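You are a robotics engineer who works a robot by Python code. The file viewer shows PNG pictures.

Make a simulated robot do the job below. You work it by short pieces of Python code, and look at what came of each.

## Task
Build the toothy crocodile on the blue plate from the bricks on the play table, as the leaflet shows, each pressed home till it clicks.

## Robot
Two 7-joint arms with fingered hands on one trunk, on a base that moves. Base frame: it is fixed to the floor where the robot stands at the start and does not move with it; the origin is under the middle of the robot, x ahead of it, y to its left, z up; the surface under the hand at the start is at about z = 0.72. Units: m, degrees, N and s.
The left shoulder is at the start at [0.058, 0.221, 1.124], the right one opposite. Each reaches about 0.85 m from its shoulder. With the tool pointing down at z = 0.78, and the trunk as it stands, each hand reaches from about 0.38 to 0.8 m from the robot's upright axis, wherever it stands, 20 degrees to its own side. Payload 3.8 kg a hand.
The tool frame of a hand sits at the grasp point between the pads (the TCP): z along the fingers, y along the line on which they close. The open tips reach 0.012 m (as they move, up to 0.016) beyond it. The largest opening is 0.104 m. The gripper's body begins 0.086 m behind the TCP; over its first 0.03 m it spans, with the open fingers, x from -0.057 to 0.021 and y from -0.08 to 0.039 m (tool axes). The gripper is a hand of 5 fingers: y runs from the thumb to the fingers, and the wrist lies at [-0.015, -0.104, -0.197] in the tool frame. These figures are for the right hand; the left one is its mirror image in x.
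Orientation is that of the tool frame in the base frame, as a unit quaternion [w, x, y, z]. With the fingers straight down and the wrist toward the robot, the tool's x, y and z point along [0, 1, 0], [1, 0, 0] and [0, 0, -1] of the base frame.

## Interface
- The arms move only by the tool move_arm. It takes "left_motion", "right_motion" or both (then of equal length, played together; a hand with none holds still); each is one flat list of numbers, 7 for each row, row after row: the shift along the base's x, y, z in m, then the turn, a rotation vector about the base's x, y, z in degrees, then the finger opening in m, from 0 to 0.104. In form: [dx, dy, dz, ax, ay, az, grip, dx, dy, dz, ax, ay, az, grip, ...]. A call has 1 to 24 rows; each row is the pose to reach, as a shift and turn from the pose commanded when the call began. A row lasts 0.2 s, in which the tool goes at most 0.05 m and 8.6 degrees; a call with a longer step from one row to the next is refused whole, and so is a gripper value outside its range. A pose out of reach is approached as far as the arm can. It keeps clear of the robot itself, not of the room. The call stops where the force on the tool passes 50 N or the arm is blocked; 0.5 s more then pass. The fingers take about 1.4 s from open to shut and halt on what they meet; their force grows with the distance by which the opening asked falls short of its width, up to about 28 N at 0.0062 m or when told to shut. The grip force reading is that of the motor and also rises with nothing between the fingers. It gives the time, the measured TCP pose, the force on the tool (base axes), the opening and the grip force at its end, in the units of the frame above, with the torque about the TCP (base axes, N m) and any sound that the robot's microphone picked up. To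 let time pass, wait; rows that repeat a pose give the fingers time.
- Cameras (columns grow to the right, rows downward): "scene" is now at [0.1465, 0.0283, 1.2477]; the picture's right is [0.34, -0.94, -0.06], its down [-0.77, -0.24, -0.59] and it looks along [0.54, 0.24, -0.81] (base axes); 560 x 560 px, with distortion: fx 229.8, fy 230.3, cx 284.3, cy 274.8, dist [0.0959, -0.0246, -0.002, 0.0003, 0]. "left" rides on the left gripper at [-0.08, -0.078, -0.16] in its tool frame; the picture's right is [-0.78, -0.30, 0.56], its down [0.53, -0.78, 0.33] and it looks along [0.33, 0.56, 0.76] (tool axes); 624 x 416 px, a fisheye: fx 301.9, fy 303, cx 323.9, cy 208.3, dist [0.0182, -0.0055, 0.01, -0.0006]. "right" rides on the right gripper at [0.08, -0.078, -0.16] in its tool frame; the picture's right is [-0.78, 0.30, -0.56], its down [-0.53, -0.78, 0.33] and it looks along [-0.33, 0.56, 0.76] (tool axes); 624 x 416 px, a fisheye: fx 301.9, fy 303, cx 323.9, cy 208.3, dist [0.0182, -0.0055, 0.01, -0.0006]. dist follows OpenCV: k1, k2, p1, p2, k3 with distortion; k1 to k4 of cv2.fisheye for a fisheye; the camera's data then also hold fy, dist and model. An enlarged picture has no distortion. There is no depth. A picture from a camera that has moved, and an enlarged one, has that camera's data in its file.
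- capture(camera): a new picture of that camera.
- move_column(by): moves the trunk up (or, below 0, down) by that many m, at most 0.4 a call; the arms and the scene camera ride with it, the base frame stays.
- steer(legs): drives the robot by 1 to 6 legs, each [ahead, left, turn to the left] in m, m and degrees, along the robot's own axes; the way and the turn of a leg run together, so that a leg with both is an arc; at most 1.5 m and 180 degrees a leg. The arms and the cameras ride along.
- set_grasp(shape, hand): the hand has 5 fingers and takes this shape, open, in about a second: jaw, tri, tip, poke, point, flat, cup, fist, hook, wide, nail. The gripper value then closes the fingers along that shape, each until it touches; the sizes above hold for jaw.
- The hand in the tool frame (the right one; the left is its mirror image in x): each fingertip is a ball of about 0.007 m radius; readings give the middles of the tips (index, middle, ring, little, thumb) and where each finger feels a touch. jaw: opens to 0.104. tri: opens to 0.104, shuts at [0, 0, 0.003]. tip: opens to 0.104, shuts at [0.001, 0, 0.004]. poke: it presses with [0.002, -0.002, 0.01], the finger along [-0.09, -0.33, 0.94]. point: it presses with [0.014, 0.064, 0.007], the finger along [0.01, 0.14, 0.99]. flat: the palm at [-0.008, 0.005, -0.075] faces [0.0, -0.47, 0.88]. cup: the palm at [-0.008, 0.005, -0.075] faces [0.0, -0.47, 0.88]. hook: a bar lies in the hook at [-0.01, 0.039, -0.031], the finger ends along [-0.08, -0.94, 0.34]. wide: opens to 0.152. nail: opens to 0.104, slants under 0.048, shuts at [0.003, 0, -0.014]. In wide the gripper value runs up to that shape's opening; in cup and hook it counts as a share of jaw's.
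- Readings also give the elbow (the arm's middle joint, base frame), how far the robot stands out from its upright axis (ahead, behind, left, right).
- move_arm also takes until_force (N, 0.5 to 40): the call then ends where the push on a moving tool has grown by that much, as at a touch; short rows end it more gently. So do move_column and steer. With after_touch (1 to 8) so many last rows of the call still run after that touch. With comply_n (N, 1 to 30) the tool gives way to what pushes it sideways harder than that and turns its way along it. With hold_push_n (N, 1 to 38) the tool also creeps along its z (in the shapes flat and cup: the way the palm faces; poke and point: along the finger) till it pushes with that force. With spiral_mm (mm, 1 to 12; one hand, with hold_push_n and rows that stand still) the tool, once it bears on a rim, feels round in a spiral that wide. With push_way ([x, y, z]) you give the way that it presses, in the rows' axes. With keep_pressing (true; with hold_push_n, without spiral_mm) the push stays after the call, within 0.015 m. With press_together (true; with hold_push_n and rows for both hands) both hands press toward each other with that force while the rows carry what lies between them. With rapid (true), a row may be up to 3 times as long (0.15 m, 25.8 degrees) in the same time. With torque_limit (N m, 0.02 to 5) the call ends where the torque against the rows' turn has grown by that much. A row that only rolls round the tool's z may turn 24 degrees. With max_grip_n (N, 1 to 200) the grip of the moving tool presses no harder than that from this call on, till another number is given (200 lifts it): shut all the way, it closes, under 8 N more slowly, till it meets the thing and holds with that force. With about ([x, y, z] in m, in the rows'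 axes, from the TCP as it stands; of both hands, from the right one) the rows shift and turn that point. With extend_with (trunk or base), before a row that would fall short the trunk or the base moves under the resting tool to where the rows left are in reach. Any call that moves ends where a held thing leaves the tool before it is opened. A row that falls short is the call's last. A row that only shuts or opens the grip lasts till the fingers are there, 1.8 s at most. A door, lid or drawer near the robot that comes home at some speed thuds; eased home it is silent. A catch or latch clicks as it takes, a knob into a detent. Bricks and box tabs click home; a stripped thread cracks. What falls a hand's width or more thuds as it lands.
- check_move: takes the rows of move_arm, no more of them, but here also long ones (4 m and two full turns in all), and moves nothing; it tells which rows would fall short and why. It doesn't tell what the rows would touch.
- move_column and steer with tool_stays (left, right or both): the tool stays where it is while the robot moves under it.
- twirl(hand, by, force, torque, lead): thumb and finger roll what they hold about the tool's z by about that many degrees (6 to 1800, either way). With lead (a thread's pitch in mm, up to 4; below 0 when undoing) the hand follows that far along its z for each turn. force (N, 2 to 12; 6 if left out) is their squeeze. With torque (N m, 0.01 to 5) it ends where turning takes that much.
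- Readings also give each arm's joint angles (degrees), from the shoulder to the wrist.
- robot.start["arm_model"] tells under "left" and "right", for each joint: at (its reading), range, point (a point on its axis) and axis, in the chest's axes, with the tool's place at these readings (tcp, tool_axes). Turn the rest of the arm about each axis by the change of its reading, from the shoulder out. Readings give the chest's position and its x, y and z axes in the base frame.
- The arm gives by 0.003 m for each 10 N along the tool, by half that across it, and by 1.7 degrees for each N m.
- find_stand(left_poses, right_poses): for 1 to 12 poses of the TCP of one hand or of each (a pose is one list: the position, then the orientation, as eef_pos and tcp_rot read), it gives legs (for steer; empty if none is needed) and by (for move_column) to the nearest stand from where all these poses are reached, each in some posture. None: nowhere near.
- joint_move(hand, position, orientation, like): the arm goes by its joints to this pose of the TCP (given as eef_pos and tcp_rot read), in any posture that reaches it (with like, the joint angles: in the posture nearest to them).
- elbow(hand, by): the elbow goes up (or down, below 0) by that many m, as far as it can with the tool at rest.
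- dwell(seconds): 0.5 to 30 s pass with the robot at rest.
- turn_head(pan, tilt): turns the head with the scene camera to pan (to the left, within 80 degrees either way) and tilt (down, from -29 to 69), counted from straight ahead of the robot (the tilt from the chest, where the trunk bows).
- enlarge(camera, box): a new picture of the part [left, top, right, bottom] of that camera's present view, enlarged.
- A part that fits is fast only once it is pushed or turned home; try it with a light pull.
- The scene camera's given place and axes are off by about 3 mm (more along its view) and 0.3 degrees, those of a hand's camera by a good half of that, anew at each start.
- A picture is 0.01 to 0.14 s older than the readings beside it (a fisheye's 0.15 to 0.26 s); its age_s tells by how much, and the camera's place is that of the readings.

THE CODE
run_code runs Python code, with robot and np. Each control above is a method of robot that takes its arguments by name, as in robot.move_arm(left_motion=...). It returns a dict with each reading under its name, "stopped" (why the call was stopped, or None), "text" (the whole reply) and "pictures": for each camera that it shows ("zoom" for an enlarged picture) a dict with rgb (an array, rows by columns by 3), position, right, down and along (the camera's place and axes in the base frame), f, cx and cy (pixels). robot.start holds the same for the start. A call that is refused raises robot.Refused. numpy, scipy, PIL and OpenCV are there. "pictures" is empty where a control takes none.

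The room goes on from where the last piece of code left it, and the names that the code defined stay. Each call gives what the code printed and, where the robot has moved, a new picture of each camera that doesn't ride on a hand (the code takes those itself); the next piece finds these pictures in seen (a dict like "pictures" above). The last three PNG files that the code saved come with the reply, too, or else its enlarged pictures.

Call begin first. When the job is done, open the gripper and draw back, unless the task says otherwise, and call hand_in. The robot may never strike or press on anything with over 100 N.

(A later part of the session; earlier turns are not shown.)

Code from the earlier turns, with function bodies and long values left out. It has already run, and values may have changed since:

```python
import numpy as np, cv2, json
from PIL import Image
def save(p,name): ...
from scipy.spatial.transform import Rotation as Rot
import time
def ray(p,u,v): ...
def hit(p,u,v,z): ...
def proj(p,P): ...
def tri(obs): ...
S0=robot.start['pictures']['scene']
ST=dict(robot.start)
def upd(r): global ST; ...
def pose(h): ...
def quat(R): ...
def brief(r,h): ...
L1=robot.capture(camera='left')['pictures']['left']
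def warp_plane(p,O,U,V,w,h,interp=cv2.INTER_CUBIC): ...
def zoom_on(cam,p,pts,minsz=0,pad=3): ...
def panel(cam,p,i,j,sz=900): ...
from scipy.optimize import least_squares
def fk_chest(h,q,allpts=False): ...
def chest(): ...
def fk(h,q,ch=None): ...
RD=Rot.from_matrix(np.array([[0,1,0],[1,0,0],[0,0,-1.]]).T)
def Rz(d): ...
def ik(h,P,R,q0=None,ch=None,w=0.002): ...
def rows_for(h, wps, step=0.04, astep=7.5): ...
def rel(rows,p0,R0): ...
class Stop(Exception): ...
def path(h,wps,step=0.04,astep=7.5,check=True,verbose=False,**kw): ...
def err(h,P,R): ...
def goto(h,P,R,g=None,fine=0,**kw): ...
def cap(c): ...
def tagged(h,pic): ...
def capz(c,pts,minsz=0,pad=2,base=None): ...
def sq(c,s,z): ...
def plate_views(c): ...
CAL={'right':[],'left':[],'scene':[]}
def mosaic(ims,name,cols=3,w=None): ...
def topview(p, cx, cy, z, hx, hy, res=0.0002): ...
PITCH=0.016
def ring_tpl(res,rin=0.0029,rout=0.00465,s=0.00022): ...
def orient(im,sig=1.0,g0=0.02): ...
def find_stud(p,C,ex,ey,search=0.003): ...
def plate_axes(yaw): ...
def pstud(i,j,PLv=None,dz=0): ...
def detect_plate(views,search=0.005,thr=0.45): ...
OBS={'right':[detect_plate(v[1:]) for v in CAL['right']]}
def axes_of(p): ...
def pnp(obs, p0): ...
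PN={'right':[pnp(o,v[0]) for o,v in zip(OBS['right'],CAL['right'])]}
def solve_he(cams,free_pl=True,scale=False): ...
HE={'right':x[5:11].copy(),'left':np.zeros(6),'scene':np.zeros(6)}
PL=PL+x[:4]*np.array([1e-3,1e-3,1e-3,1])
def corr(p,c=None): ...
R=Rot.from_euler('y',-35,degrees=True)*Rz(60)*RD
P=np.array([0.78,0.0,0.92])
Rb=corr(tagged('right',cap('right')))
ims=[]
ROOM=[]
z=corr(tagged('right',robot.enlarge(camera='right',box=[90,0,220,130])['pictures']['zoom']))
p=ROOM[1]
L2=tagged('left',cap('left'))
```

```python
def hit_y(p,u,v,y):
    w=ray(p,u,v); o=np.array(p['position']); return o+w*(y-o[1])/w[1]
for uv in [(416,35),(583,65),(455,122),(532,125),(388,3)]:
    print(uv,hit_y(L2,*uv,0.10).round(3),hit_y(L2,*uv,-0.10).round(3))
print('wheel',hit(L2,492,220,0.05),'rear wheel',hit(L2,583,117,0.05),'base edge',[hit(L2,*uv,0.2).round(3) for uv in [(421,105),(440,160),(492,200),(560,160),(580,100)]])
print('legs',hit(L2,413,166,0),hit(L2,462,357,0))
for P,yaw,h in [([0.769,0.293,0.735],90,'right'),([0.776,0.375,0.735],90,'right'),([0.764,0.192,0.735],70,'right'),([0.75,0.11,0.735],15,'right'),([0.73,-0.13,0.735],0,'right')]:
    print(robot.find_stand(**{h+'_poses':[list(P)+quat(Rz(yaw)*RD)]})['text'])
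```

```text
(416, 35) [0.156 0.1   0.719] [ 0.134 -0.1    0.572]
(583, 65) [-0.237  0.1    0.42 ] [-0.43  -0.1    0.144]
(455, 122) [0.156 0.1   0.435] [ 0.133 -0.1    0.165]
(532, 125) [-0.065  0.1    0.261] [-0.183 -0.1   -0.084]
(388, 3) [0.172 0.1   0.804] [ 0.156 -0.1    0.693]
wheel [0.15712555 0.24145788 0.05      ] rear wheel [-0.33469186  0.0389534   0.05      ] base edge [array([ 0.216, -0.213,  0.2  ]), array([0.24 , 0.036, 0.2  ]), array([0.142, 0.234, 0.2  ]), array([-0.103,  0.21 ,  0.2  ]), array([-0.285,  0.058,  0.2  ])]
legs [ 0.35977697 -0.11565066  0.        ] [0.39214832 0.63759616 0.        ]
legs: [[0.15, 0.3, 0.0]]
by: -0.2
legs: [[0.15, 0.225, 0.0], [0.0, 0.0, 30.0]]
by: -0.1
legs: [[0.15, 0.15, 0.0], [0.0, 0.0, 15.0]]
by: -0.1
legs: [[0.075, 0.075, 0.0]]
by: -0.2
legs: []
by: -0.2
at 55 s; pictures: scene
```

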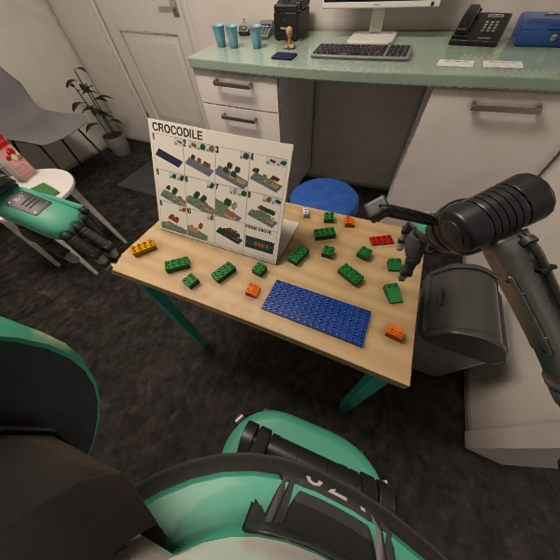

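```python
PARK={'right':np.array([0.42,-0.20,0.88]),'left':np.array([0.40,0.42,0.88])}
goto('right',PARK['right'],RD,verbose=True); print(ST['right_elbow'],ST['stands out'])
goto('left',[0.40,0.35,0.86],Rz(-30)*RD,verbose=True)
for P,R in [([0.44,0.20,0.82],Rz(-20)*RD),([0.47,0.12,0.82],Rz(-50)*RD),([0.50,0.10,0.80],Rz(-80)*RD),([0.49,0.12,0.80],RD),([0.50,0.14,0.82],Rz(20)*RD),([0.48,0.12,0.85],Rot.from_euler('x',-20,degrees=True)*RD),([0.46,0.14,0.83],Rot.from_euler('y',-15,degrees=True)*Rz(-20)*RD)]:
    try:
        goto('left',P,R,verbose=True); upd(robot.dwell(seconds=0.5)); CAL['left'].append(plate_views('left'))
    except Stop as e: print(e)
OBS['left']=[detect_plate(v[1:]) for v in CAL['left']]
for o in OBS['left']:
    print(len(o),np.mean([x[3] for x in o]).round(2),(np.median([x[4] for x in o],0)*1000).round(2),(np.std([x[4] for x in o],0)*1000).round(2))
PN['left']=[pnp(o,v[0]) for o,v in zip(OBS['left'],CAL['left'])]
print([round(x[2],3) for x in PN['left']])
x=solve_he(['right','left']); print(x.round(2))
mosaic([v[0] for v in CAL['left']],'m.png',w=420)
```

```text
right pos [0.4186, -0.2003, 0.8816] rot [0.0, 0.707, 0.708, 0.004] F [0.0, 0.3, 0.5] M [0.02, 0.02, -0.05] open 0.0587 gf 0.1 stopped None t 56.3
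[0.1095, -0.4032, 0.905] [0.489, 0.316, 0.662, 0.48]
left pos [0.4009, 0.3495, 0.8591] rot [0.004, 0.867, 0.498, 0.001] F [0.3, 0.5, 0.5] M [0.0, 0.02, 0.04] open 0.0595 gf 0.1 stopped None t 58.3
left pos [0.4404, 0.2015, 0.8218] rot [-0.001, 0.819, 0.574, -0.002] F [-0.3, 0.0, -0.2] M [-0.05, -0.03, 0.01] open 0.0598 gf 0.0 stopped None t 59.8
left pos [0.4706, 0.1204, 0.8194] rot [0.0, 0.939, 0.343, 0.001] F [0.8, 0.5, 0.0] M [-0.03, 0.0, -0.02] open 0.0598 gf 0.0 stopped None t 61.7
left pos [0.4983, 0.0993, 0.8006] rot [0.0, 0.996, 0.085, -0.002] F [0.6, -0.4, -0.2] M [-0.06, 0.04, 0.0] open 0.0598 gf 0.0 stopped None t 63.6
left pos [0.4906, 0.1191, 0.8002] rot [-0.002, 0.706, 0.709, 0.002] F [0.1, 0.3, 0.8] M [0.0, -0.01, 0.01] open 0.0598 gf 0.0 stopped None t 67.2
left pos [0.5002, 0.14, 0.8194] rot [0.001, 0.574, 0.819, -0.002] F [-0.7, 0.2, -0.4] M [0.02, -0.01, -0.03] open 0.0598 gf 0.1 stopped None t 68.7
left pos [0.4785, 0.1207, 0.8507] rot [0.126, 0.697, 0.696, -0.121] F [0.5, 0.2, 0.5] M [0.0, -0.02, 0.02] open 0.0598 gf 0.2 stopped None t 70.6
left pos [0.461, 0.1393, 0.8306] rot [0.072, 0.813, 0.568, 0.105] F [0.1, 0.6, 0.1] M [0.04, -0.01, -0.01] open 0.0598 gf 0.1 stopped None t 72.5
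116 0.76 [-0.51 -1.78  0.  ] [0.53 1.28 0.  ]
93 0.81 [-0.98 -1.04  0.  ] [0.58 1.43 0.  ]
101 0.81 [-0.92 -3.04  0.  ] [0.46 1.14 0.  ]
109 0.81 [-2.09  0.08  0.  ] [0.35 0.92 0.  ]
132 0.79 [-1.97  0.55  0.  ] [0.47 0.99 0.  ]
107 0.83 [-1.27 -0.81  0.  ] [0.37 0.63 0.  ]
121 0.78 [-0.67 -1.18  0.  ] [0.41 0.89 0.  ]
[np.float64(0.009), np.float64(0.017), np.float64(0.02), np.float64(0.019), np.float64(0.032), np.float64(0.012), np.float64(0.012)]
right [-0.42  0.18  0.38  0.15 -0.    0.07]
right [ 0.03  0.07  0.22  0.08 -0.06 -0.06]
right [ 0.76 -0.45  0.43  0.06  0.06 -0.03]
right [ 0.07  1.    0.18 -0.01 -0.07 -0.02]
right [ 1.61  0.03 -0.22 -0.35  0.06 -0.07]
right [-0.58 -0.19 -0.55 -0.15  0.1   0.04]
right [ 0.26  0.13 -0.74  0.11  0.02  0.05]
left [-0.39  0.4   0.75 -0.03 -0.12 -0.02]
left [-0.82  0.24  1.03 -0.02 -0.16  0.03]
left [ 0.12 -1.54 -0.29 -0.01 -0.03  0.03]
left [-0.6   0.38 -0.5  -0.01  0.08 -0.06]
left [ 0.01  0.72  0.45 -0.03  0.13  0.04]
left [-0.17 -0.57 -0.66 -0.04  0.05  0.01]
left [ 0.12 -0.4  -0.5  -0.01 -0.03 -0.01]
[-1.09 -0.58  1.51  0.21  0.    0.28 -0.17 -1.22 -0.08 -0.23 -0.01  0.67
 -0.24  2.26 -0.17  0.11  0.  ]
at 73 s; pictures: scene, m.png
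```

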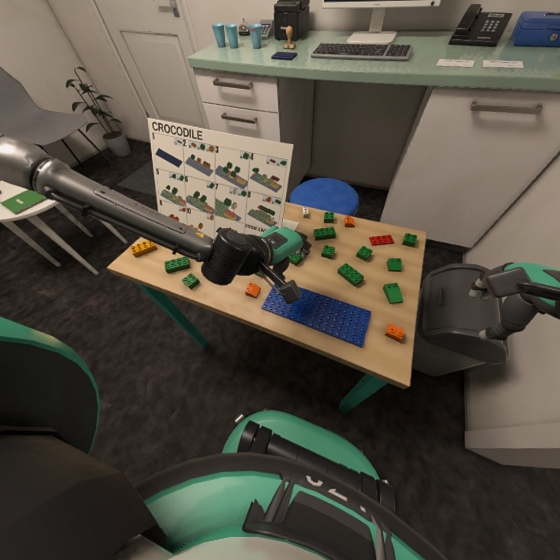

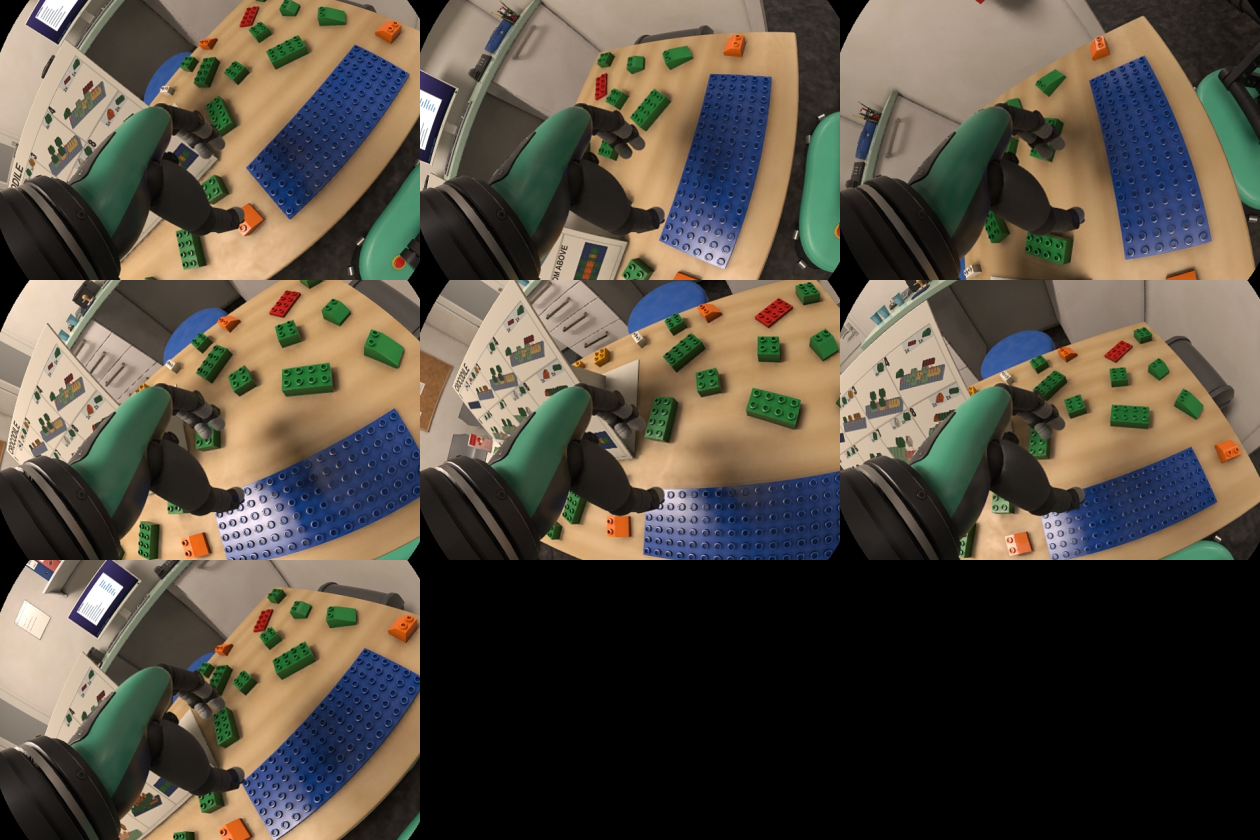

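```python
PLH={}
for c in('right','left'):
    x=solve_he([c]); HE[c]=x[5:11].copy(); PLH[c]=PL+x[:4]*np.array([1e-3,1e-3,1e-3,1]); print(c,x.round(2),PLH[c])
goto('left',[0.40,0.25,0.87],RD); goto('left',[0.38,0.55,0.90],RD,verbose=True); PARK['left']=np.array([0.38,0.55,0.90])
upd(robot.dwell(seconds=0.5))
L3=corr(tagged('left',cap('left')))
CAL['scene']=[plate_views('scene')]
o=detect_plate(CAL['scene'][0][1:],search=0.007,thr=0.35); print(len(o),(np.median([x[4] for x in o],0)*1000).round(2),(np.std([x[4] for x in o],0)*1000).round(2))
t,A,m=pnp(o,CAL['scene'][0][0]); I,J=plate_axes(PL[3]); M=np.array([I,J,[0,0,1]]).T
p=CAL['scene'][0][0]; An=axes_of(p)
HE['scene']=np.r_[An.T@(M@t+PL[:3]-p['position'])*1000,np.degrees(Rot.from_matrix(An.T@M@A).as_rotvec())]; print(HE['scene'],m)
def grid_top(p,cx,cy,z,hx,hy,res):
    im=topview(p,cx,cy,z,hx,hy,res).copy()
    for xx in np.arange(np.ceil((cx-hx)*20)/20,cx+hx,0.05):
        v=int((cx+hx-xx)/res); cv2.line(im,(0,v),(im.shape[1],v),(255,255,255),1); cv2.putText(im,'%.2f'%xx,(2,v-2),0,0.4,(255,255,0),1)
    for yy in np.arange(np.ceil((cy-hy)*20)/20,cy+hy,0.05):
        u=int((cy+hy-yy)/res); cv2.line(im,(u,0),(u,im.shape[0]),(255,255,255),1); cv2.putText(im,'%.2f'%yy,(u+2,12),0,0.4,(255,255,0),1)
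    return im
za=corr(tagged('scene',robot.enlarge(camera='scene',box=[270,190,440,360])['pictures']['zoom']))
zb=corr(tagged('scene',robot.enlarge(camera='scene',box=[120,180,290,350])['pictures']['zoom']))
Image.fromarray(grid_top(za,0.57,0.03,0.74,0.25,0.22,0.0005)).save('a.png')
Image.fromarray(grid_top(zb,0.46,0.43,0.74,0.13,0.25,0.0005)).save('b.png')
```

```text
right [-0.62 -0.24  0.34  0.14 -0.02  0.07]
right [-0.35  0.22  0.19  0.08 -0.07 -0.06]
right [-0.01 -0.05  0.41  0.07  0.05 -0.03]
right [-0.    0.38  0.12 -0.02 -0.07 -0.02]
right [ 1.28 -0.28 -0.26 -0.36  0.04 -0.07]
right [-0.2  -0.3  -0.18 -0.09  0.09  0.05]
right [-0.09  0.27 -0.61  0.1   0.08  0.06]
right [-0.   -0.    0.    0.    0.   -0.58 -0.49  0.34 -0.19 -0.14  0.15] [ 0.42374274  0.06903999  0.72797084 -4.38230212]
left [-0.24  0.33  0.74 -0.03 -0.11 -0.02]
left [-0.7   0.65  1.01 -0.02 -0.15  0.02]
left [ 0.44 -0.67 -0.3  -0.   -0.03  0.03]
left [-0.23  0.09 -0.51 -0.02  0.08 -0.06]
left [ 0.62  0.26  0.44 -0.03  0.13  0.04]
left [ 0.22 -0.23 -0.59 -0.05  0.04  0.01]
left [-0.12 -0.43 -0.79 -0.   -0.02 -0.01]
left [-2.15 -0.86  3.32  0.17 -0.    0.29 -0.6   0.33 -0.15  0.13  0.03] [ 0.42159408  0.06817552  0.73129385 -4.2119184 ]
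left pos [0.3771, 0.5498, 0.9011] rot [0.001, 0.708, 0.707, 0.001] F [-0.7, 0.0, -0.2] M [0.02, 0.02, 0.02] open 0.0598 gf 0.1 stopped None t 76.8
97 [-6.39  5.64  0.  ] [0.1  0.33 0.  ]
[ 2.50029476 -4.30737431  4.78797226 -0.10067954  0.51389133 -0.012057  ] 0.015466147452888625
at 77 s; pictures: scene, a.png, b.png
```

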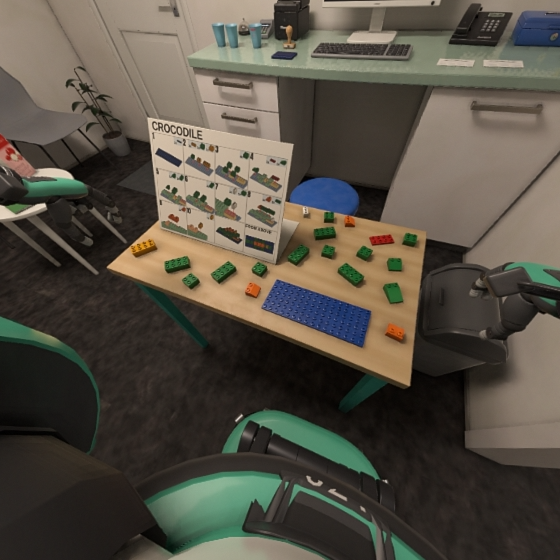

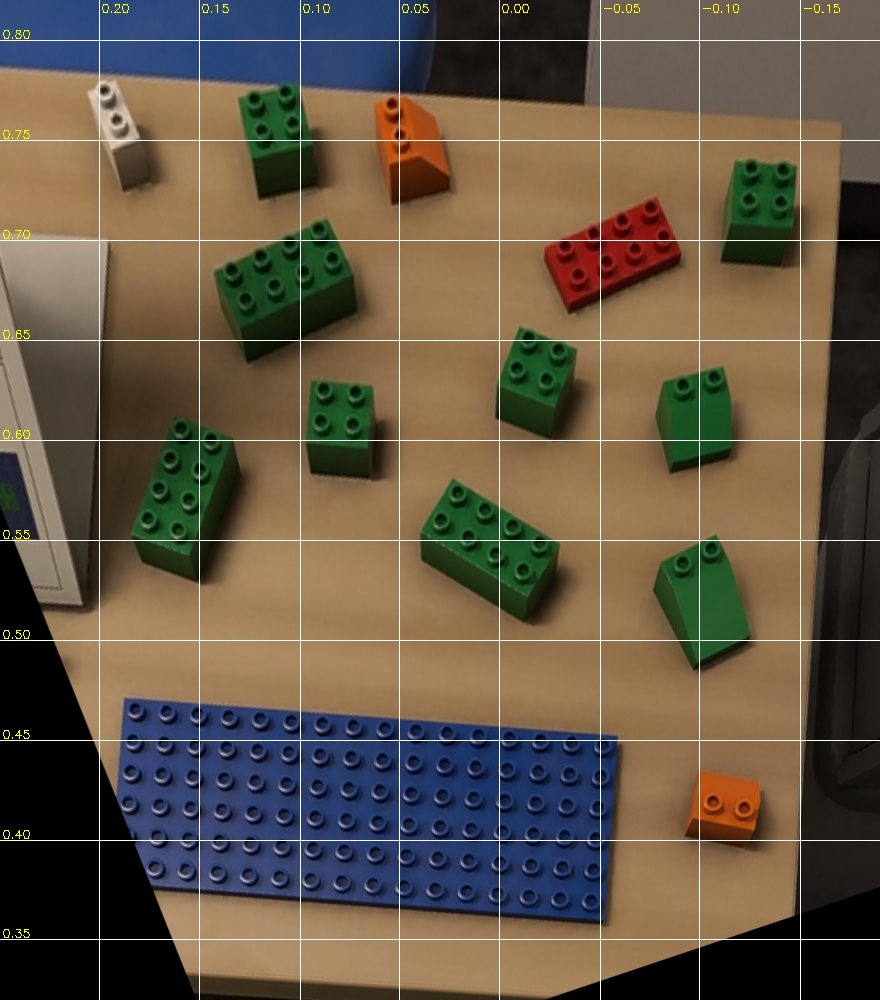

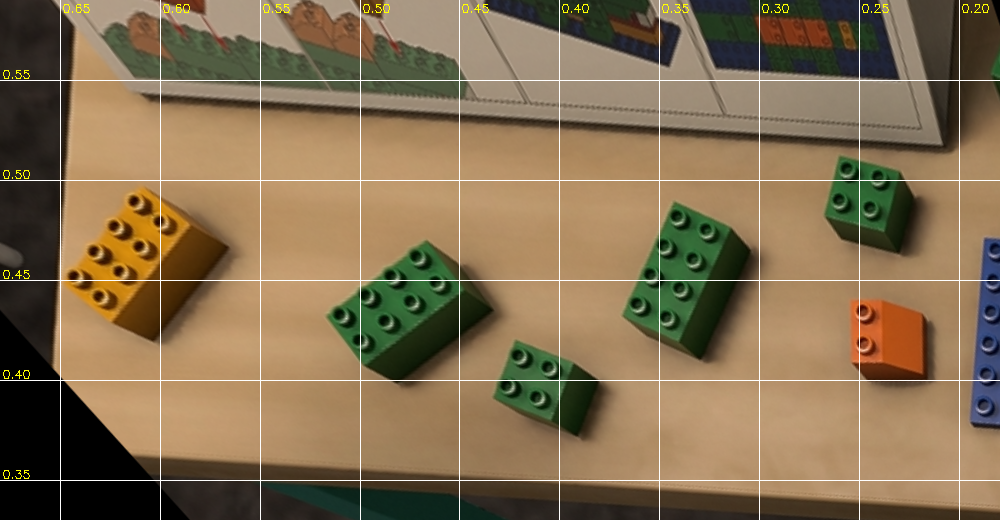

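```python
BH=0.0192; SH=0.0045; GAP=0.0001
def make_model(nI,nJ,h,slope=False,low=0.0064):
    a=nI*PITCH/2-GAP; b=nJ*PITCH/2-GAP
    prof=[(-a,0),(a,0),(a,h),(nI*PITCH/2-PITCH,h),(-a,low)] if slope else [(-a,0),(a,0),(a,h),(-a,h)]
    n=len(prof); edges=[]; nr=[]
    for k in range(n):
        d=np.subtract(prof[(k+1)%n],prof[k]); v=np.array([d[1],0,-d[0]]); nr.append(v/np.linalg.norm(v))
    for k in range(n):
        p,q=prof[k],prof[(k+1)%n]
        for s in(-1,1): edges.append((np.array([p[0],s*b,p[1]]),np.array([q[0],s*b,q[1]]),nr[k],np.array([0,s,0.])))
        edges.append((np.array([p[0],-b,p[1]]),np.array([p[0],b,p[1]]),nr[k],nr[k-1]))
    studs=[np.array([(i-(nI-1)/2)*PITCH,(j-(nJ-1)/2)*PITCH,h+SH]) for i in (range(nI) if not slope else [nI-1]) for j in range(nJ)]
    return dict(edges=edges,studs=studs,nI=nI,nJ=nJ,h=h,prof=prof,a=a,b=b,nr=nr)
def build_models():
    global MOD
    MOD={'22':make_model(2,2,BH),'24':make_model(4,2,BH),'pl':make_model(4,2,0.0064),'12':make_model(1,2,BH),'s2':make_model(2,2,BH,True),'s3':make_model(3,2,BH,True)}
build_models()
def Rb_(yaw): return Rz(yaw-90)
def samples(m,P,R,cam,sp=0.0012):
    c=R.inv().apply(cam-P); X=[];T=[];K=[]
    for k,(p,q,n1,n2) in enumerate(m['edges']):
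        if (c-p)@n1>0 or (c-p)@n2>0:
            L=np.linalg.norm(q-p); n=max(2,int(L/sp))
            for t in np.linspace(0.08,0.92,n): X.append(p+(q-p)*t);T.append((q-p)/L);K.append(k)
    ne=len(X)
    for k,s in enumerate(m['studs']):
        v=c-s; v=v[:2]/np.linalg.norm(v[:2])
        for th in np.linspace(0,2*np.pi,20,endpoint=False):
            d=np.array([np.cos(th),np.sin(th),0]);tt=np.array([-d[1],d[0],0])
            X.append(s+0.0029*d-[0,0,0.0002]);T.append(tt);K.append(100+k)
            if d[:2]@v<0.1: X.append(s+0.00465*d-[0,0,0.0003]);T.append(tt);K.append(200+k)
    X=np.array(X);T=np.array(T);K=np.array(K); keep=np.ones(len(X),bool)
    for s in m['studs']:
        for hh in np.linspace(0,SH,5):
            z=s[2]-hh; t=(z-X[:ne,2])/(c[2]-X[:ne,2]); Q=X[:ne]+t[:,None]*(c-X[:ne])
            keep[:ne]&=~((t>-1e-6)&(np.linalg.norm(Q[:,:2]-s[:2],axis=1)<0.0053))
    return X[keep],T[keep],K[keep]
from scipy.ndimage import map_coordinates
def prep(p):
    if 'lg' not in p:
        f=np.log(p['rgb'].astype(np.float32)+25); p['lg']=cv2.GaussianBlur(f,(0,0),0.8)
    return p['lg']
def occluded(p,W,boxes):
    # boxes: list of (P,R,model) or ('ball',centre,radius) / ('cap',a,b,r)
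    o=p['position']; occ=np.zeros(len(W),bool)
    for bx in boxes:
        if isinstance(bx[0],str):
            _,cc,rr=bx; d=W-o; L=np.linalg.norm(d,axis=1); d=d/L[:,None]; t=d@(cc-o)
            occ|=(np.linalg.norm(o+d*t[:,None]-cc,axis=1)<rr)&(t<L+rr*0.5)
        else:
            P,R,m=bx; a=R.inv().apply(o-P); w=R.inv().apply(W-P); d=w-a
            lo=np.array([-m['a'],-m['b'],0]);hi=np.array([m['a'],m['b'],m['h']])
            with np.errstate(divide='ignore',invalid='ignore'):
                t1=(lo-a)/d;t2=(hi-a)/d
            tn=np.minimum(t1,t2).max(1);tf=np.maximum(t1,t2).min(1)
            occ|=(tn<tf)&(tn<0.995)
    return occ
def measure(p,m,P,R,rng,occ=()):
    X,T,K=samples(m,P,R,p['position']); W=P+R.apply(X)
    uv=proj(p,W); tt=proj(p,W+R.apply(T)*1e-4)-uv; tt/=np.linalg.norm(tt,axis=1,keepdims=True); nn=np.stack([-tt[:,1],tt[:,0]],1)
    v=W-p['position']; dist=np.linalg.norm(v,axis=1); e=np.cross(v/dist[:,None],R.apply(T)); e/=np.linalg.norm(e,axis=1,keepdims=True)
    sc=np.abs(((proj(p,W+e*1e-3)-uv)*nn).sum(1)) # px per mm
    H,Wd=p['rgb'].shape[:2]; ok=(uv[:,0]>3)&(uv[:,1]>3)&(uv[:,0]<Wd-4)&(uv[:,1]<H-4)&~occluded(p,W,occ)
    rp=max(2.0,rng*np.median(sc)); s=np.arange(-np.ceil(rp)-1,np.ceil(rp)+1.01,0.5); lg=prep(p); g=0
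    for ch in range(3):
        pr=0
        for o in(-1.5,0,1.5):
            Q=uv[:,None,:]+s[None,:,None]*nn[:,None,:]+o*tt[:,None,:]
            pr=pr+map_coordinates(lg[:,:,ch],[Q[...,1],Q[...,0]],order=1,mode='nearest')/3
        g=g+(pr[:,2:]-pr[:,:-2])**2
    g=np.sqrt(g); s=s[1:-1]
    pk=np.zeros_like(g); pk[:,1:-1]=np.where((g[:,1:-1]>=g[:,:-2])&(g[:,1:-1]>=g[:,2:]),g[:,1:-1],0)
    w=np.minimum(pk,0.12)**0.7*np.exp(-0.5*(s/rp/0.9)**2)*(1+0.3*pk); k=w.argmax(1); ii=np.arange(len(k)); k=np.clip(k,1,len(s)-2)
    den=g[ii,k-1]-2*g[ii,k]+g[ii,k+1]; off=s[k]+0.5*np.clip(0.5*(g[ii,k-1]-g[ii,k+1])/np.where(np.abs(den)<1e-9,-1e-9,den),-1,1)
    ok2=ok&(pk[ii,k]>0.025)
    return dict(p=p,X=X[ok2],uv=(uv+nn*off[:,None])[ok2],n=nn[ok2],sc=sc[ok2],K=K[ok2],w=np.minimum(pk[ii,k][ok2]/0.08,1),tot=int(ok.sum()))
def fit(pics,m,P,R,dof='xyw',rngs=(3,2,1.2,0.7,0.4,0.3),occ=(),prior=None):
    P=np.array(P,float); P0=P.copy(); R0=R; idx=['xyzuvw'.index(d) for d in dof]; ctr=np.array([0,0,m['h']*0.7])
    for rng in rngs:
        ms=[measure(p,m,P,R,rng,occ) for p in pics]; ms=[a for a in ms if len(a['X'])>3]
        def up(x):
            d=np.zeros(6);d[idx]=x; Rn=Rot.from_rotvec(np.radians(d[3:]))*R
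            return P+R.apply(ctr)+d[:3]*1e-3-Rn.apply(ctr),Rn
        def f(x):
            Pn,Rn=up(x)
            r=[((proj(a['p'],Pn+Rn.apply(a['X']))-a['uv'])*a['n']).sum(1)/a['sc']*a['w'] for a in ms]
            if prior is not None:
                r.append(np.tile(np.r_[(Pn-P0)*1e3,np.degrees((Rn*R0.inv()).as_rotvec())]*0.02/np.array(prior),25))
            return np.concatenate(r)
        s=least_squares(f,np.zeros(len(idx)),loss='cauchy',f_scale=max(0.08,rng/5),diff_step=None,x_scale=1.0)
        P,R=up(s.x)
    r=s.fun[:sum(len(a['X']) for a in ms)]
    return P,R,dict(inl=round(float((np.abs(r)<0.2).sum()/max(1,sum(a['tot'] for a in ms))),2),n=len(r),med=round(float(np.median(np.abs(r))),3),ms=ms,r=r)
def yaw_of(R):
    J=R.apply([0,1,0]); return float(np.degrees(np.arctan2(J[1],J[0])))
def tilt_of(R):
    u=R.apply([0,0,1]); return np.degrees(u[:2])
def overlay(p,items,crop=True,size=600):
    im=np.asarray(p['rgb']).astype(np.uint8); uvs=[]
    for m,P,R in items:
        X,T,K=samples(m,P,R,p['position'],0.002); uvs.append(proj(p,P+R.apply(X)))
    uv=np.concatenate(uvs); c=(uv.max(0)+uv.min(0))/2; s=(uv.max(0)-uv.min(0)).max()*0.7
    if not crop: c=np.array(im.shape[1::-1])/2; s=max(im.shape[:2])/2
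    k=size/(2*s); M=np.array([[k,0,size/2-k*c[0]],[0,k,size/2-k*c[1]]])
    o=cv2.warpAffine(im,M,(size,size),flags=cv2.INTER_CUBIC); o=(255*(o/255.)**0.75).astype(np.uint8)
    for q in uv: cv2.circle(o,tuple(int(v) for v in np.round((M@[q[0],q[1],1])*16)),14,(255,0,255),-1,cv2.LINE_AA,4)
    return o
def corners(m,P,R,pad=0.004):
    return [P+R.apply([a*(m['a']+pad),b*(m['b']+pad),z]) for a in(-1,1) for b in(-1,1) for z in(-pad/2,m['h']+SH)]
BR={'g22a':('22',0.638,-0.022,-15),'g22b':('22',0.615,0.080,-4),'g22c':('22',0.761,0.113,12),'g22d':('22',0.726,-0.132,-3),'g22e':('22',0.495,0.251,-15),'g22f':('22',0.401,0.415,-22),
'g24a':('24',0.546,0.003,-32),'g24b':('24',0.578,0.160,70),'g24c':('24',0.685,0.108,25),'g24d':('24',0.456,0.343,67),'g24e':('24',0.439,0.479,37),'y24':('24',0.464,0.620,52),
'red':('pl',0.705,-0.058,25),'white':('12',0.763,0.193,20),'o1':('s2',0.757,0.043,-167),'o2':('s2',0.423,-0.115,-101),'o3':('s2',0.423,0.238,180),'gs2':('s2',0.618,-0.101,105),'gs3':('s3',0.526,-0.104,117),'y22':('22',0.769,0.293,0),'y12':('12',0.776,0.375,80)}
BR={k:dict(t=v[0],P=np.array([v[1]-0.002,v[2],0.7203]),R=Rb_(v[3])) for k,v in BR.items()}
b=BR['g22a']; m=MOD['22']
goto('right',[0.636,-0.022,0.78],Rz(-15)*RD,g=0.056,verbose=True); upd(robot.dwell(seconds=0.5))
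zp=corr(capz('right',corners(m,b['P'],b['R']),minsz=104)); zs=corr(capz('scene',corners(m,b['P'],b['R']),minsz=94))
t=time.time(); P,R,info=fit([zp],m,b['P'],b['R']); print(P,yaw_of(R),info['inl'],info['med'],time.time()-t)
P,R,info=fit([zp],m,P,R,'xyzuvw',rngs=(1,0.6,0.4,0.3,0.3)); print(P,yaw_of(R),tilt_of(R),info['inl'],info['med'])
for k in np.unique(info['ms'][0]['K']): print(k,np.round(np.median(info['r'][info['ms'][0]['K']==k]),2),end='; ')
mosaic([overlay(zp,[(m,P,R)]),overlay(zs,[(m,P,R)])],'m.png')
```

```text
right pos [0.6376, -0.02, 0.7792] rot [0.001, 0.794, 0.608, -0.005] F [0.1, -1.0, -1.0] M [0.03, -0.01, 0.03] open 0.0566 gf 0.2 stopped None t 79.4
[ 0.63769223 -0.022714    0.7203    ] -21.309335959194165 0.35 0.05 0.15001273155212402
[ 0.63873499 -0.02452193  0.71532279] -21.006334801055782 [-0.36853786 -0.86558513] 0.43 0.033
0 0.0; 2 0.01; 3 -0.03; 6 -0.0; 7 0.0; 9 -0.03; 10 0.12; 11 0.05; 100 -0.0; 101 0.07; 102 0.04; 103 0.06; 200 0.03; 201 -0.05; 202 -0.07;
at 80 s; pictures: scene, m.png
```

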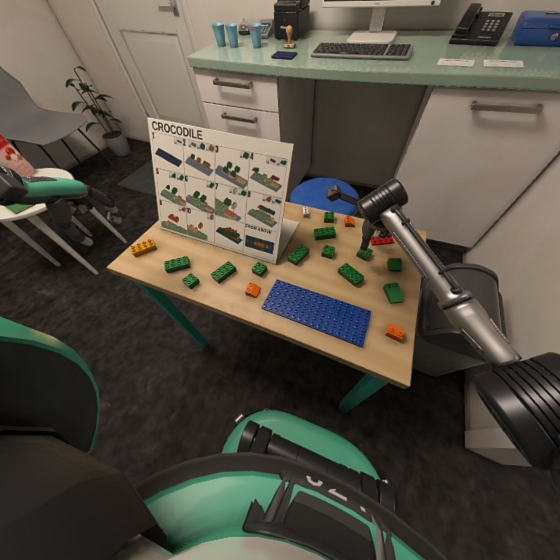

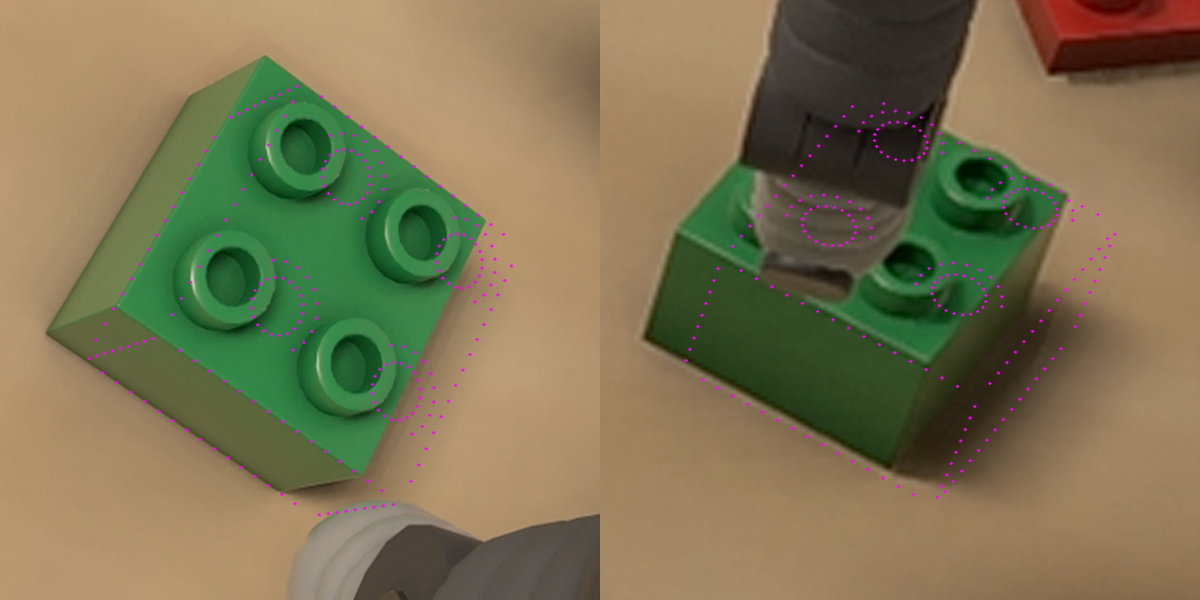

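```python
def coarse(p,m,P,R,span=0.008,aspan=10,astep=2.5,step=0.0006,occ=(),axes=None):
    if 'ori' not in p: p['ori']=orient(p['rgb'],1.0,0.012)
    ctr=P+R.apply([0,0,m['h']]); ax=np.eye(3)[:2] if axes is None else np.array(axes)
    sc=np.linalg.norm(proj(p,ctr+ax[0]*1e-3)-proj(p,ctr))
    a,b=[cv2.GaussianBlur(c,(0,0),max(0.7,0.35*sc)) for c in p['ori']]
    g=np.arange(-span,span+1e-9,step); D=np.array([[u,v] for u in g for v in g]); best=(-9,None,None)
    H,Wd=a.shape
    for da in np.arange(-aspan,aspan+1e-9,astep):
        Rn=Rz(da)*R; X,T,K=samples(m,P,Rn,p['position'],0.002); W=P+Rn.apply(X)
        k=~occluded(p,W,occ); W=W[k];T=T[k]
        uv=proj(p,W); tt=proj(p,W+Rn.apply(T)*1e-4)-uv; th=np.arctan2(tt[:,1],tt[:,0])+np.pi/2
        j0=(proj(p,W+ax[0]*1e-3)-proj(p,W-ax[0]*1e-3))*500; j1=(proj(p,W+ax[1]*1e-3)-proj(p,W-ax[1]*1e-3))*500
        Q=np.round(uv[None]+D[:,0,None,None]*j0[None]+D[:,1,None,None]*j1[None]).astype(int)
        u=np.clip(Q[...,0],0,Wd-1);v=np.clip(Q[...,1],0,H-1)
        s=(a[v,u]*np.cos(2*th)+b[v,u]*np.sin(2*th)).mean(1); k=s.argmax()
        if s[k]>best[0]: best=(float(s[k]),P+D[k]@ax,Rn)
    return best
s,P,R=coarse(zp,m,b['P'],b['R']); print(s,P,yaw_of(R))
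P,R,info=fit([zp],m,P,R,rngs=(1.2,0.8,0.5,0.3)); print(P,yaw_of(R),info['inl'],info['med'])
P,R,info=fit([zp],m,P,R,'xyzuvw',rngs=(1,0.6,0.4,0.3,0.3)); print(P,yaw_of(R),tilt_of(R),info['inl'],info['med'])
for k in np.unique(info['ms'][0]['K']): print(k,np.round(np.median(info['r'][info['ms'][0]['K']==k]),2),end='; ')
mosaic([overlay(zp,[(m,P,R)],size=800),overlay(zs,[(m,P,R)],size=800)],'m.png')
```

```text
0.6622061209380458 [ 0.6394 -0.0174  0.7203] -19.99999999999999
[ 0.63918168 -0.01728446  0.7203    ] -21.140114384945335 0.45 0.152
[ 0.64049495 -0.01975574  0.71555346] -21.338339989396236 [0.02682285 0.23149163] 0.96 0.035
0 0.02; 2 0.01; 3 -0.02; 6 -0.02; 7 0.03; 8 0.01; 9 -0.06; 10 0.07; 11 0.02; 100 -0.06; 101 -0.06; 102 -0.07; 103 -0.06; 200 -0.01; 201 -0.07; 202 -0.08; 203 -0.14;
at 80 s; pictures: m.png
```

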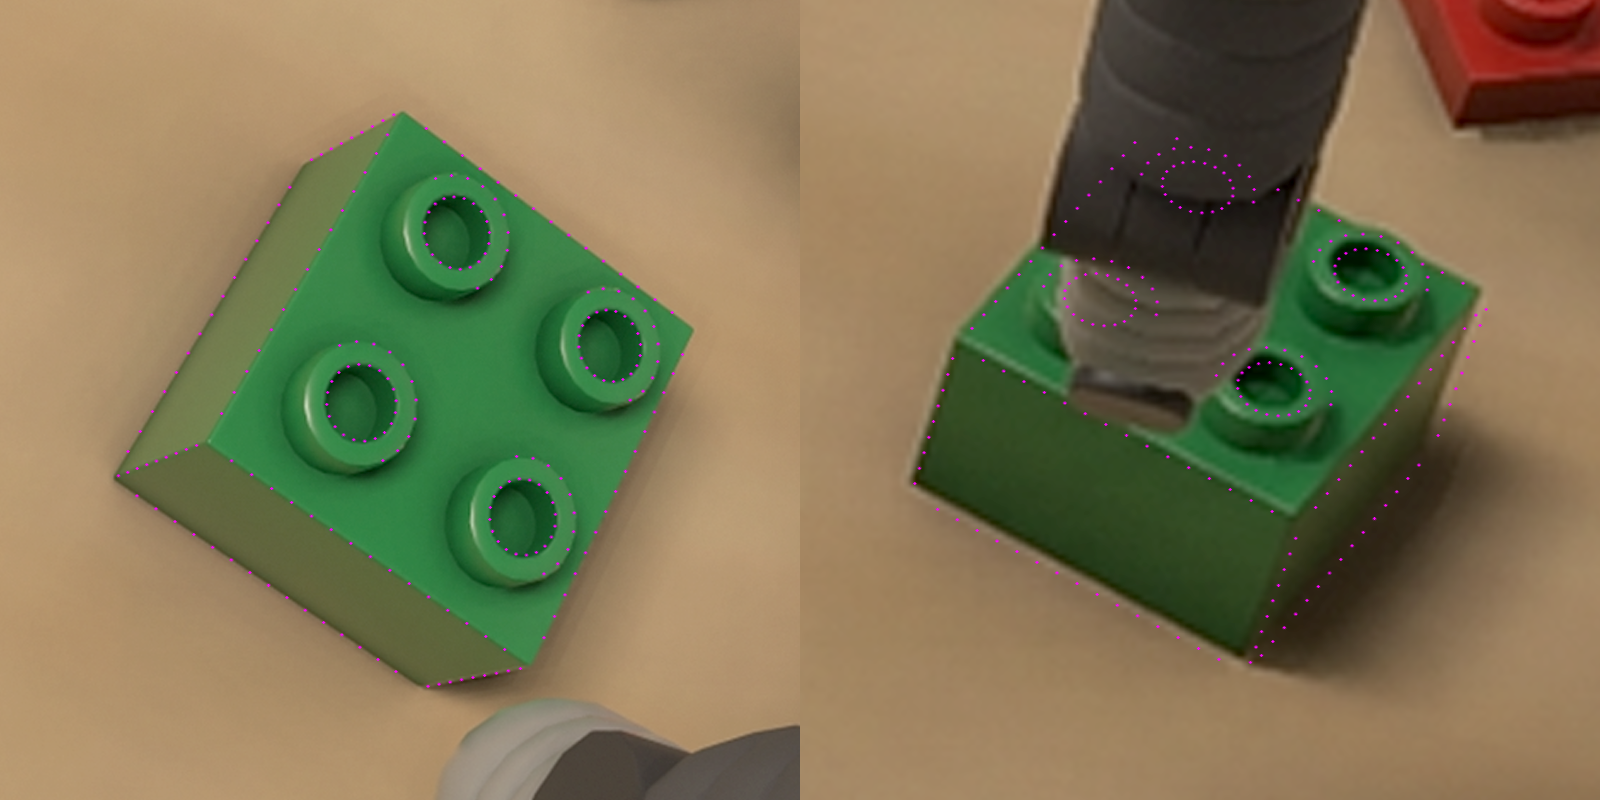

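```python
BR['g22a'].update(P=P.copy(),R=Rb_(yaw_of(R)))
goto('right',[0.515,0.075,0.78],RD,g=0.04)
goto('right',[0.515,0.075,0.74],RD,g=0.04,fine=1,verbose=True)
r=path('right',[([0.515,0.075,0.72],RD,0.04)],step=0.001,until_force=2.0); print(r['text'])
r=upd(robot.dwell(seconds=0.5)); brief(r,'right'); print(r['right_fingertips'])
goto('right',[0.515,0.075,0.78],RD,g=0.056,verbose=True)
```

```text
right pos [0.5155, 0.0733, 0.7389] rot [-0.002, 0.704, 0.71, 0.0] F [0.9, 0.5, -0.9] M [0.0, 0.0, -0.03] open 0.0411 gf 0.0 stopped None t 82.0
clock: 85.5
left_eef_pos: [0.3777, 0.5485, 0.902]
left_tcp_rot: [0.002, 0.708, 0.707, 0.002]
left_contact_force: [-0.5, 0.6, 0.5]
left_moment: [-0.01, -0.01, -0.02]
left_opening: 0.0598
left_grasp_force: 0.2
left_shape: tri
left_fingertips: [[-0.0078, 0.0372, 0.0048], [0.0088, 0.0374, 0.0036], [0.025, -0.0068, -0.0552], [0.0373, -0.0077, -0.061], [-0.0003, -0.0384, 0.0026]]
left_joint angles: [4.3, 141.9, -51.8, 110.2, 41.8, 21.9, 80.4]
left_elbow: [0.0987, 0.4195, 1.3364]
right_eef_pos: [0.5151, 0.075, 0.7318]
right_tcp_rot: [-0.002, 0.707, 0.707, 0.001]
right_contact_force: [-0.5, 0.6, 1.6]
right_moment: [0.04, -0.03, 0.0]
right_opening: 0.041
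right_grasp_force: 0.1
right_shape: tri
right_fingertips: [[0.0086, 0.0266, 0.0047], [-0.0097, 0.0271, 0.0037], [-0.0246, -0.0075, -0.056], [-0.0366, -0.0079, -0.0616], [-0.0003, -0.0275, 0.002]]
right_touch: [-, [-0.0138, 0.0261, 0.0117], -, -, [0.0045, -0.032, 0.0117]]
right_joint angles: [40.9, 2.3, -55.7, 87.1, -3.2, -81.9, 56.2]
right_elbow: [0.2243, -0.2075, 0.8806]
right joints allow a turn about the tool's z of: [40.0, -130.0]
trunk travel left (down, up): [-0.204, 0.252]
robot x, y, heading: [-0.0012, 0.0013, 0.3]
stands out: [0.578, 0.316, 0.611, 0.3]
chest position: [0.0184, 0.0003, 1.1314]
chest axes: [[0.986, 0.0, -0.1668], [0.0, 1.0, -0.0001], [0.1668, 0.0001, 0.986]]
head pan, tilt: [19.9, 45.0]
stopped in row 12 (right hand): the force on the tool changed by as much as was asked; the commanded pose now lies on the row's line, as far along as the tool got
right pos [0.5133, 0.0762, 0.7335] rot [-0.002, 0.707, 0.707, 0.001] F [0.5, 0.7, 2.7] M [-0.03, -0.03, -0.04] open 0.0399 gf 0.1 stopped None t 86.0
[[0.0086, 0.0266, 0.0047], [-0.0097, 0.0271, 0.0037], [-0.0246, -0.0075, -0.056], [-0.0366, -0.0079, -0.0616], [-0.0003, -0.0275, 0.002]]
right pos [0.5174, 0.0744, 0.7789] rot [0.003, 0.707, 0.707, -0.002] F [0.3, 0.5, -0.2] M [0.02, -0.02, 0.01] open 0.0548 gf 0.0 stopped None t 86.8
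at 87 s; pictures: scene
```

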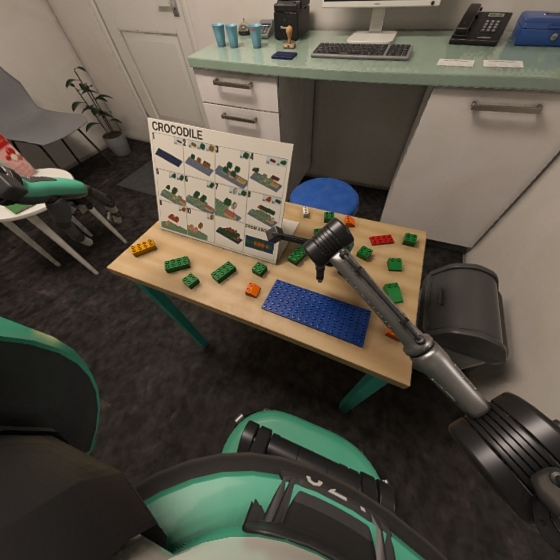

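```python
r=robot.capture(camera='right'); print(r.keys())
def plate_cam(c,z):
    o=detect_plate([z],search=0.005); t,A,mm=pnp(o,z); I,J=plate_axes(PL[3]); M=np.array([I,J,[0,0,1]]).T
    return M@t+PL[:3],M@A
OFF={'right':np.array([0.08,-0.078,-0.16]),'left':np.array([-0.08,-0.078,-0.16])}
rec=[]
for k in range(10):
    d=[0,0,0] if k<4 else ([0.002,0,0] if k<6 else [0,0.002,0] if k<8 else [0,0,-0.002])
    r=upd(robot.move_arm(right_motion=list(d)+[0,0,0,0.056]))
    z=capz('right',sq((0.435,0.10),0.035,0.728)); p,R_=pose('right')
    c,A=plate_cam('right',z)
    q=fk('right',ST['right_joint angles'])[0]
    print(d,(p*1000).round(1),'given cam',((z['position']-RD.apply(OFF['right']))*1000).round(1),'seen cam',((c-RD.apply(OFF['right']))*1000).round(2),'fk',(q*1000).round(1),np.degrees(Rot.from_matrix(A@axes_of(z).T).as_rotvec()).round(2))
```

```text
dict_keys(['stopped', 'text', 'taken', 'pictures'])
[0, 0, 0] [517.6  74.3 778.5] given cam [518.9  76.4 777.7] seen cam [518.73  74.59 777.44] fk [516.4  74.8 779.7] [ 0.49  0.08 -0.28]
[0, 0, 0] [517.5  74.4 778.4] given cam [518.9  76.5 777.6] seen cam [518.8   74.55 777.42] fk [516.4  74.9 779.7] [ 0.52  0.1  -0.29]
[0, 0, 0] [517.5  74.4 778.4] given cam [518.9  76.5 777.6] seen cam [518.63  74.66 777.41] fk [516.5  74.9 779.7] [ 0.5   0.05 -0.29]
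[0, 0, 0] [516.4  75.1 778.6] given cam [518.9  76.5 777.6] seen cam [518.7   74.61 777.37] fk [516.4  74.9 779.7] [ 0.51  0.07 -0.29]
[0.002, 0, 0] [519.   74.4 777.8] given cam [520.8  75.5 777.3] seen cam [519.56  75.03 777.75] fk [519.4  74.1 780.2] [ 0.41 -0.05 -0.22]
[0.002, 0, 0] [520.7  73.3 778. ] given cam [521.8  74.7 777.2] seen cam [521.01  74.48 778.04] fk [520.9  73.6 779.6] [ 0.51 -0.04 -0.15]
[0, 0.002, 0] [520.1  76.7 777.8] given cam [522.1  77.5 777.7] seen cam [522.15  76.02 778.04] fk [520.5  75.5 780.1] [ 0.42  0.06 -0.14]
[0, 0.002, 0] [520.7  79.  777.9] given cam [522.5  79.8 777.8] seen cam [522.35  77.11 777.19] fk [521.1  77.8 779.2] [ 0.34  0.18 -0.2 ]
[0, 0, -0.002] [521.6  76.9 776.2] given cam [522.7  77.4 776.7] seen cam [522.87  78.53 777.2 ] fk [521.3  77.1 777.6] [ 0.47  0.09 -0.15]
[0, 0, -0.002] [521.6  77.3 774.6] given cam [524.4  77.9 773.7] seen cam [522.83  77.69 774.74] fk [521.6  77.2 775.3] [ 0.43  0.07 -0.16]
at 91 s; pictures: scene, 256_zoom.png, 259_zoom.png, 262_zoom.png
```

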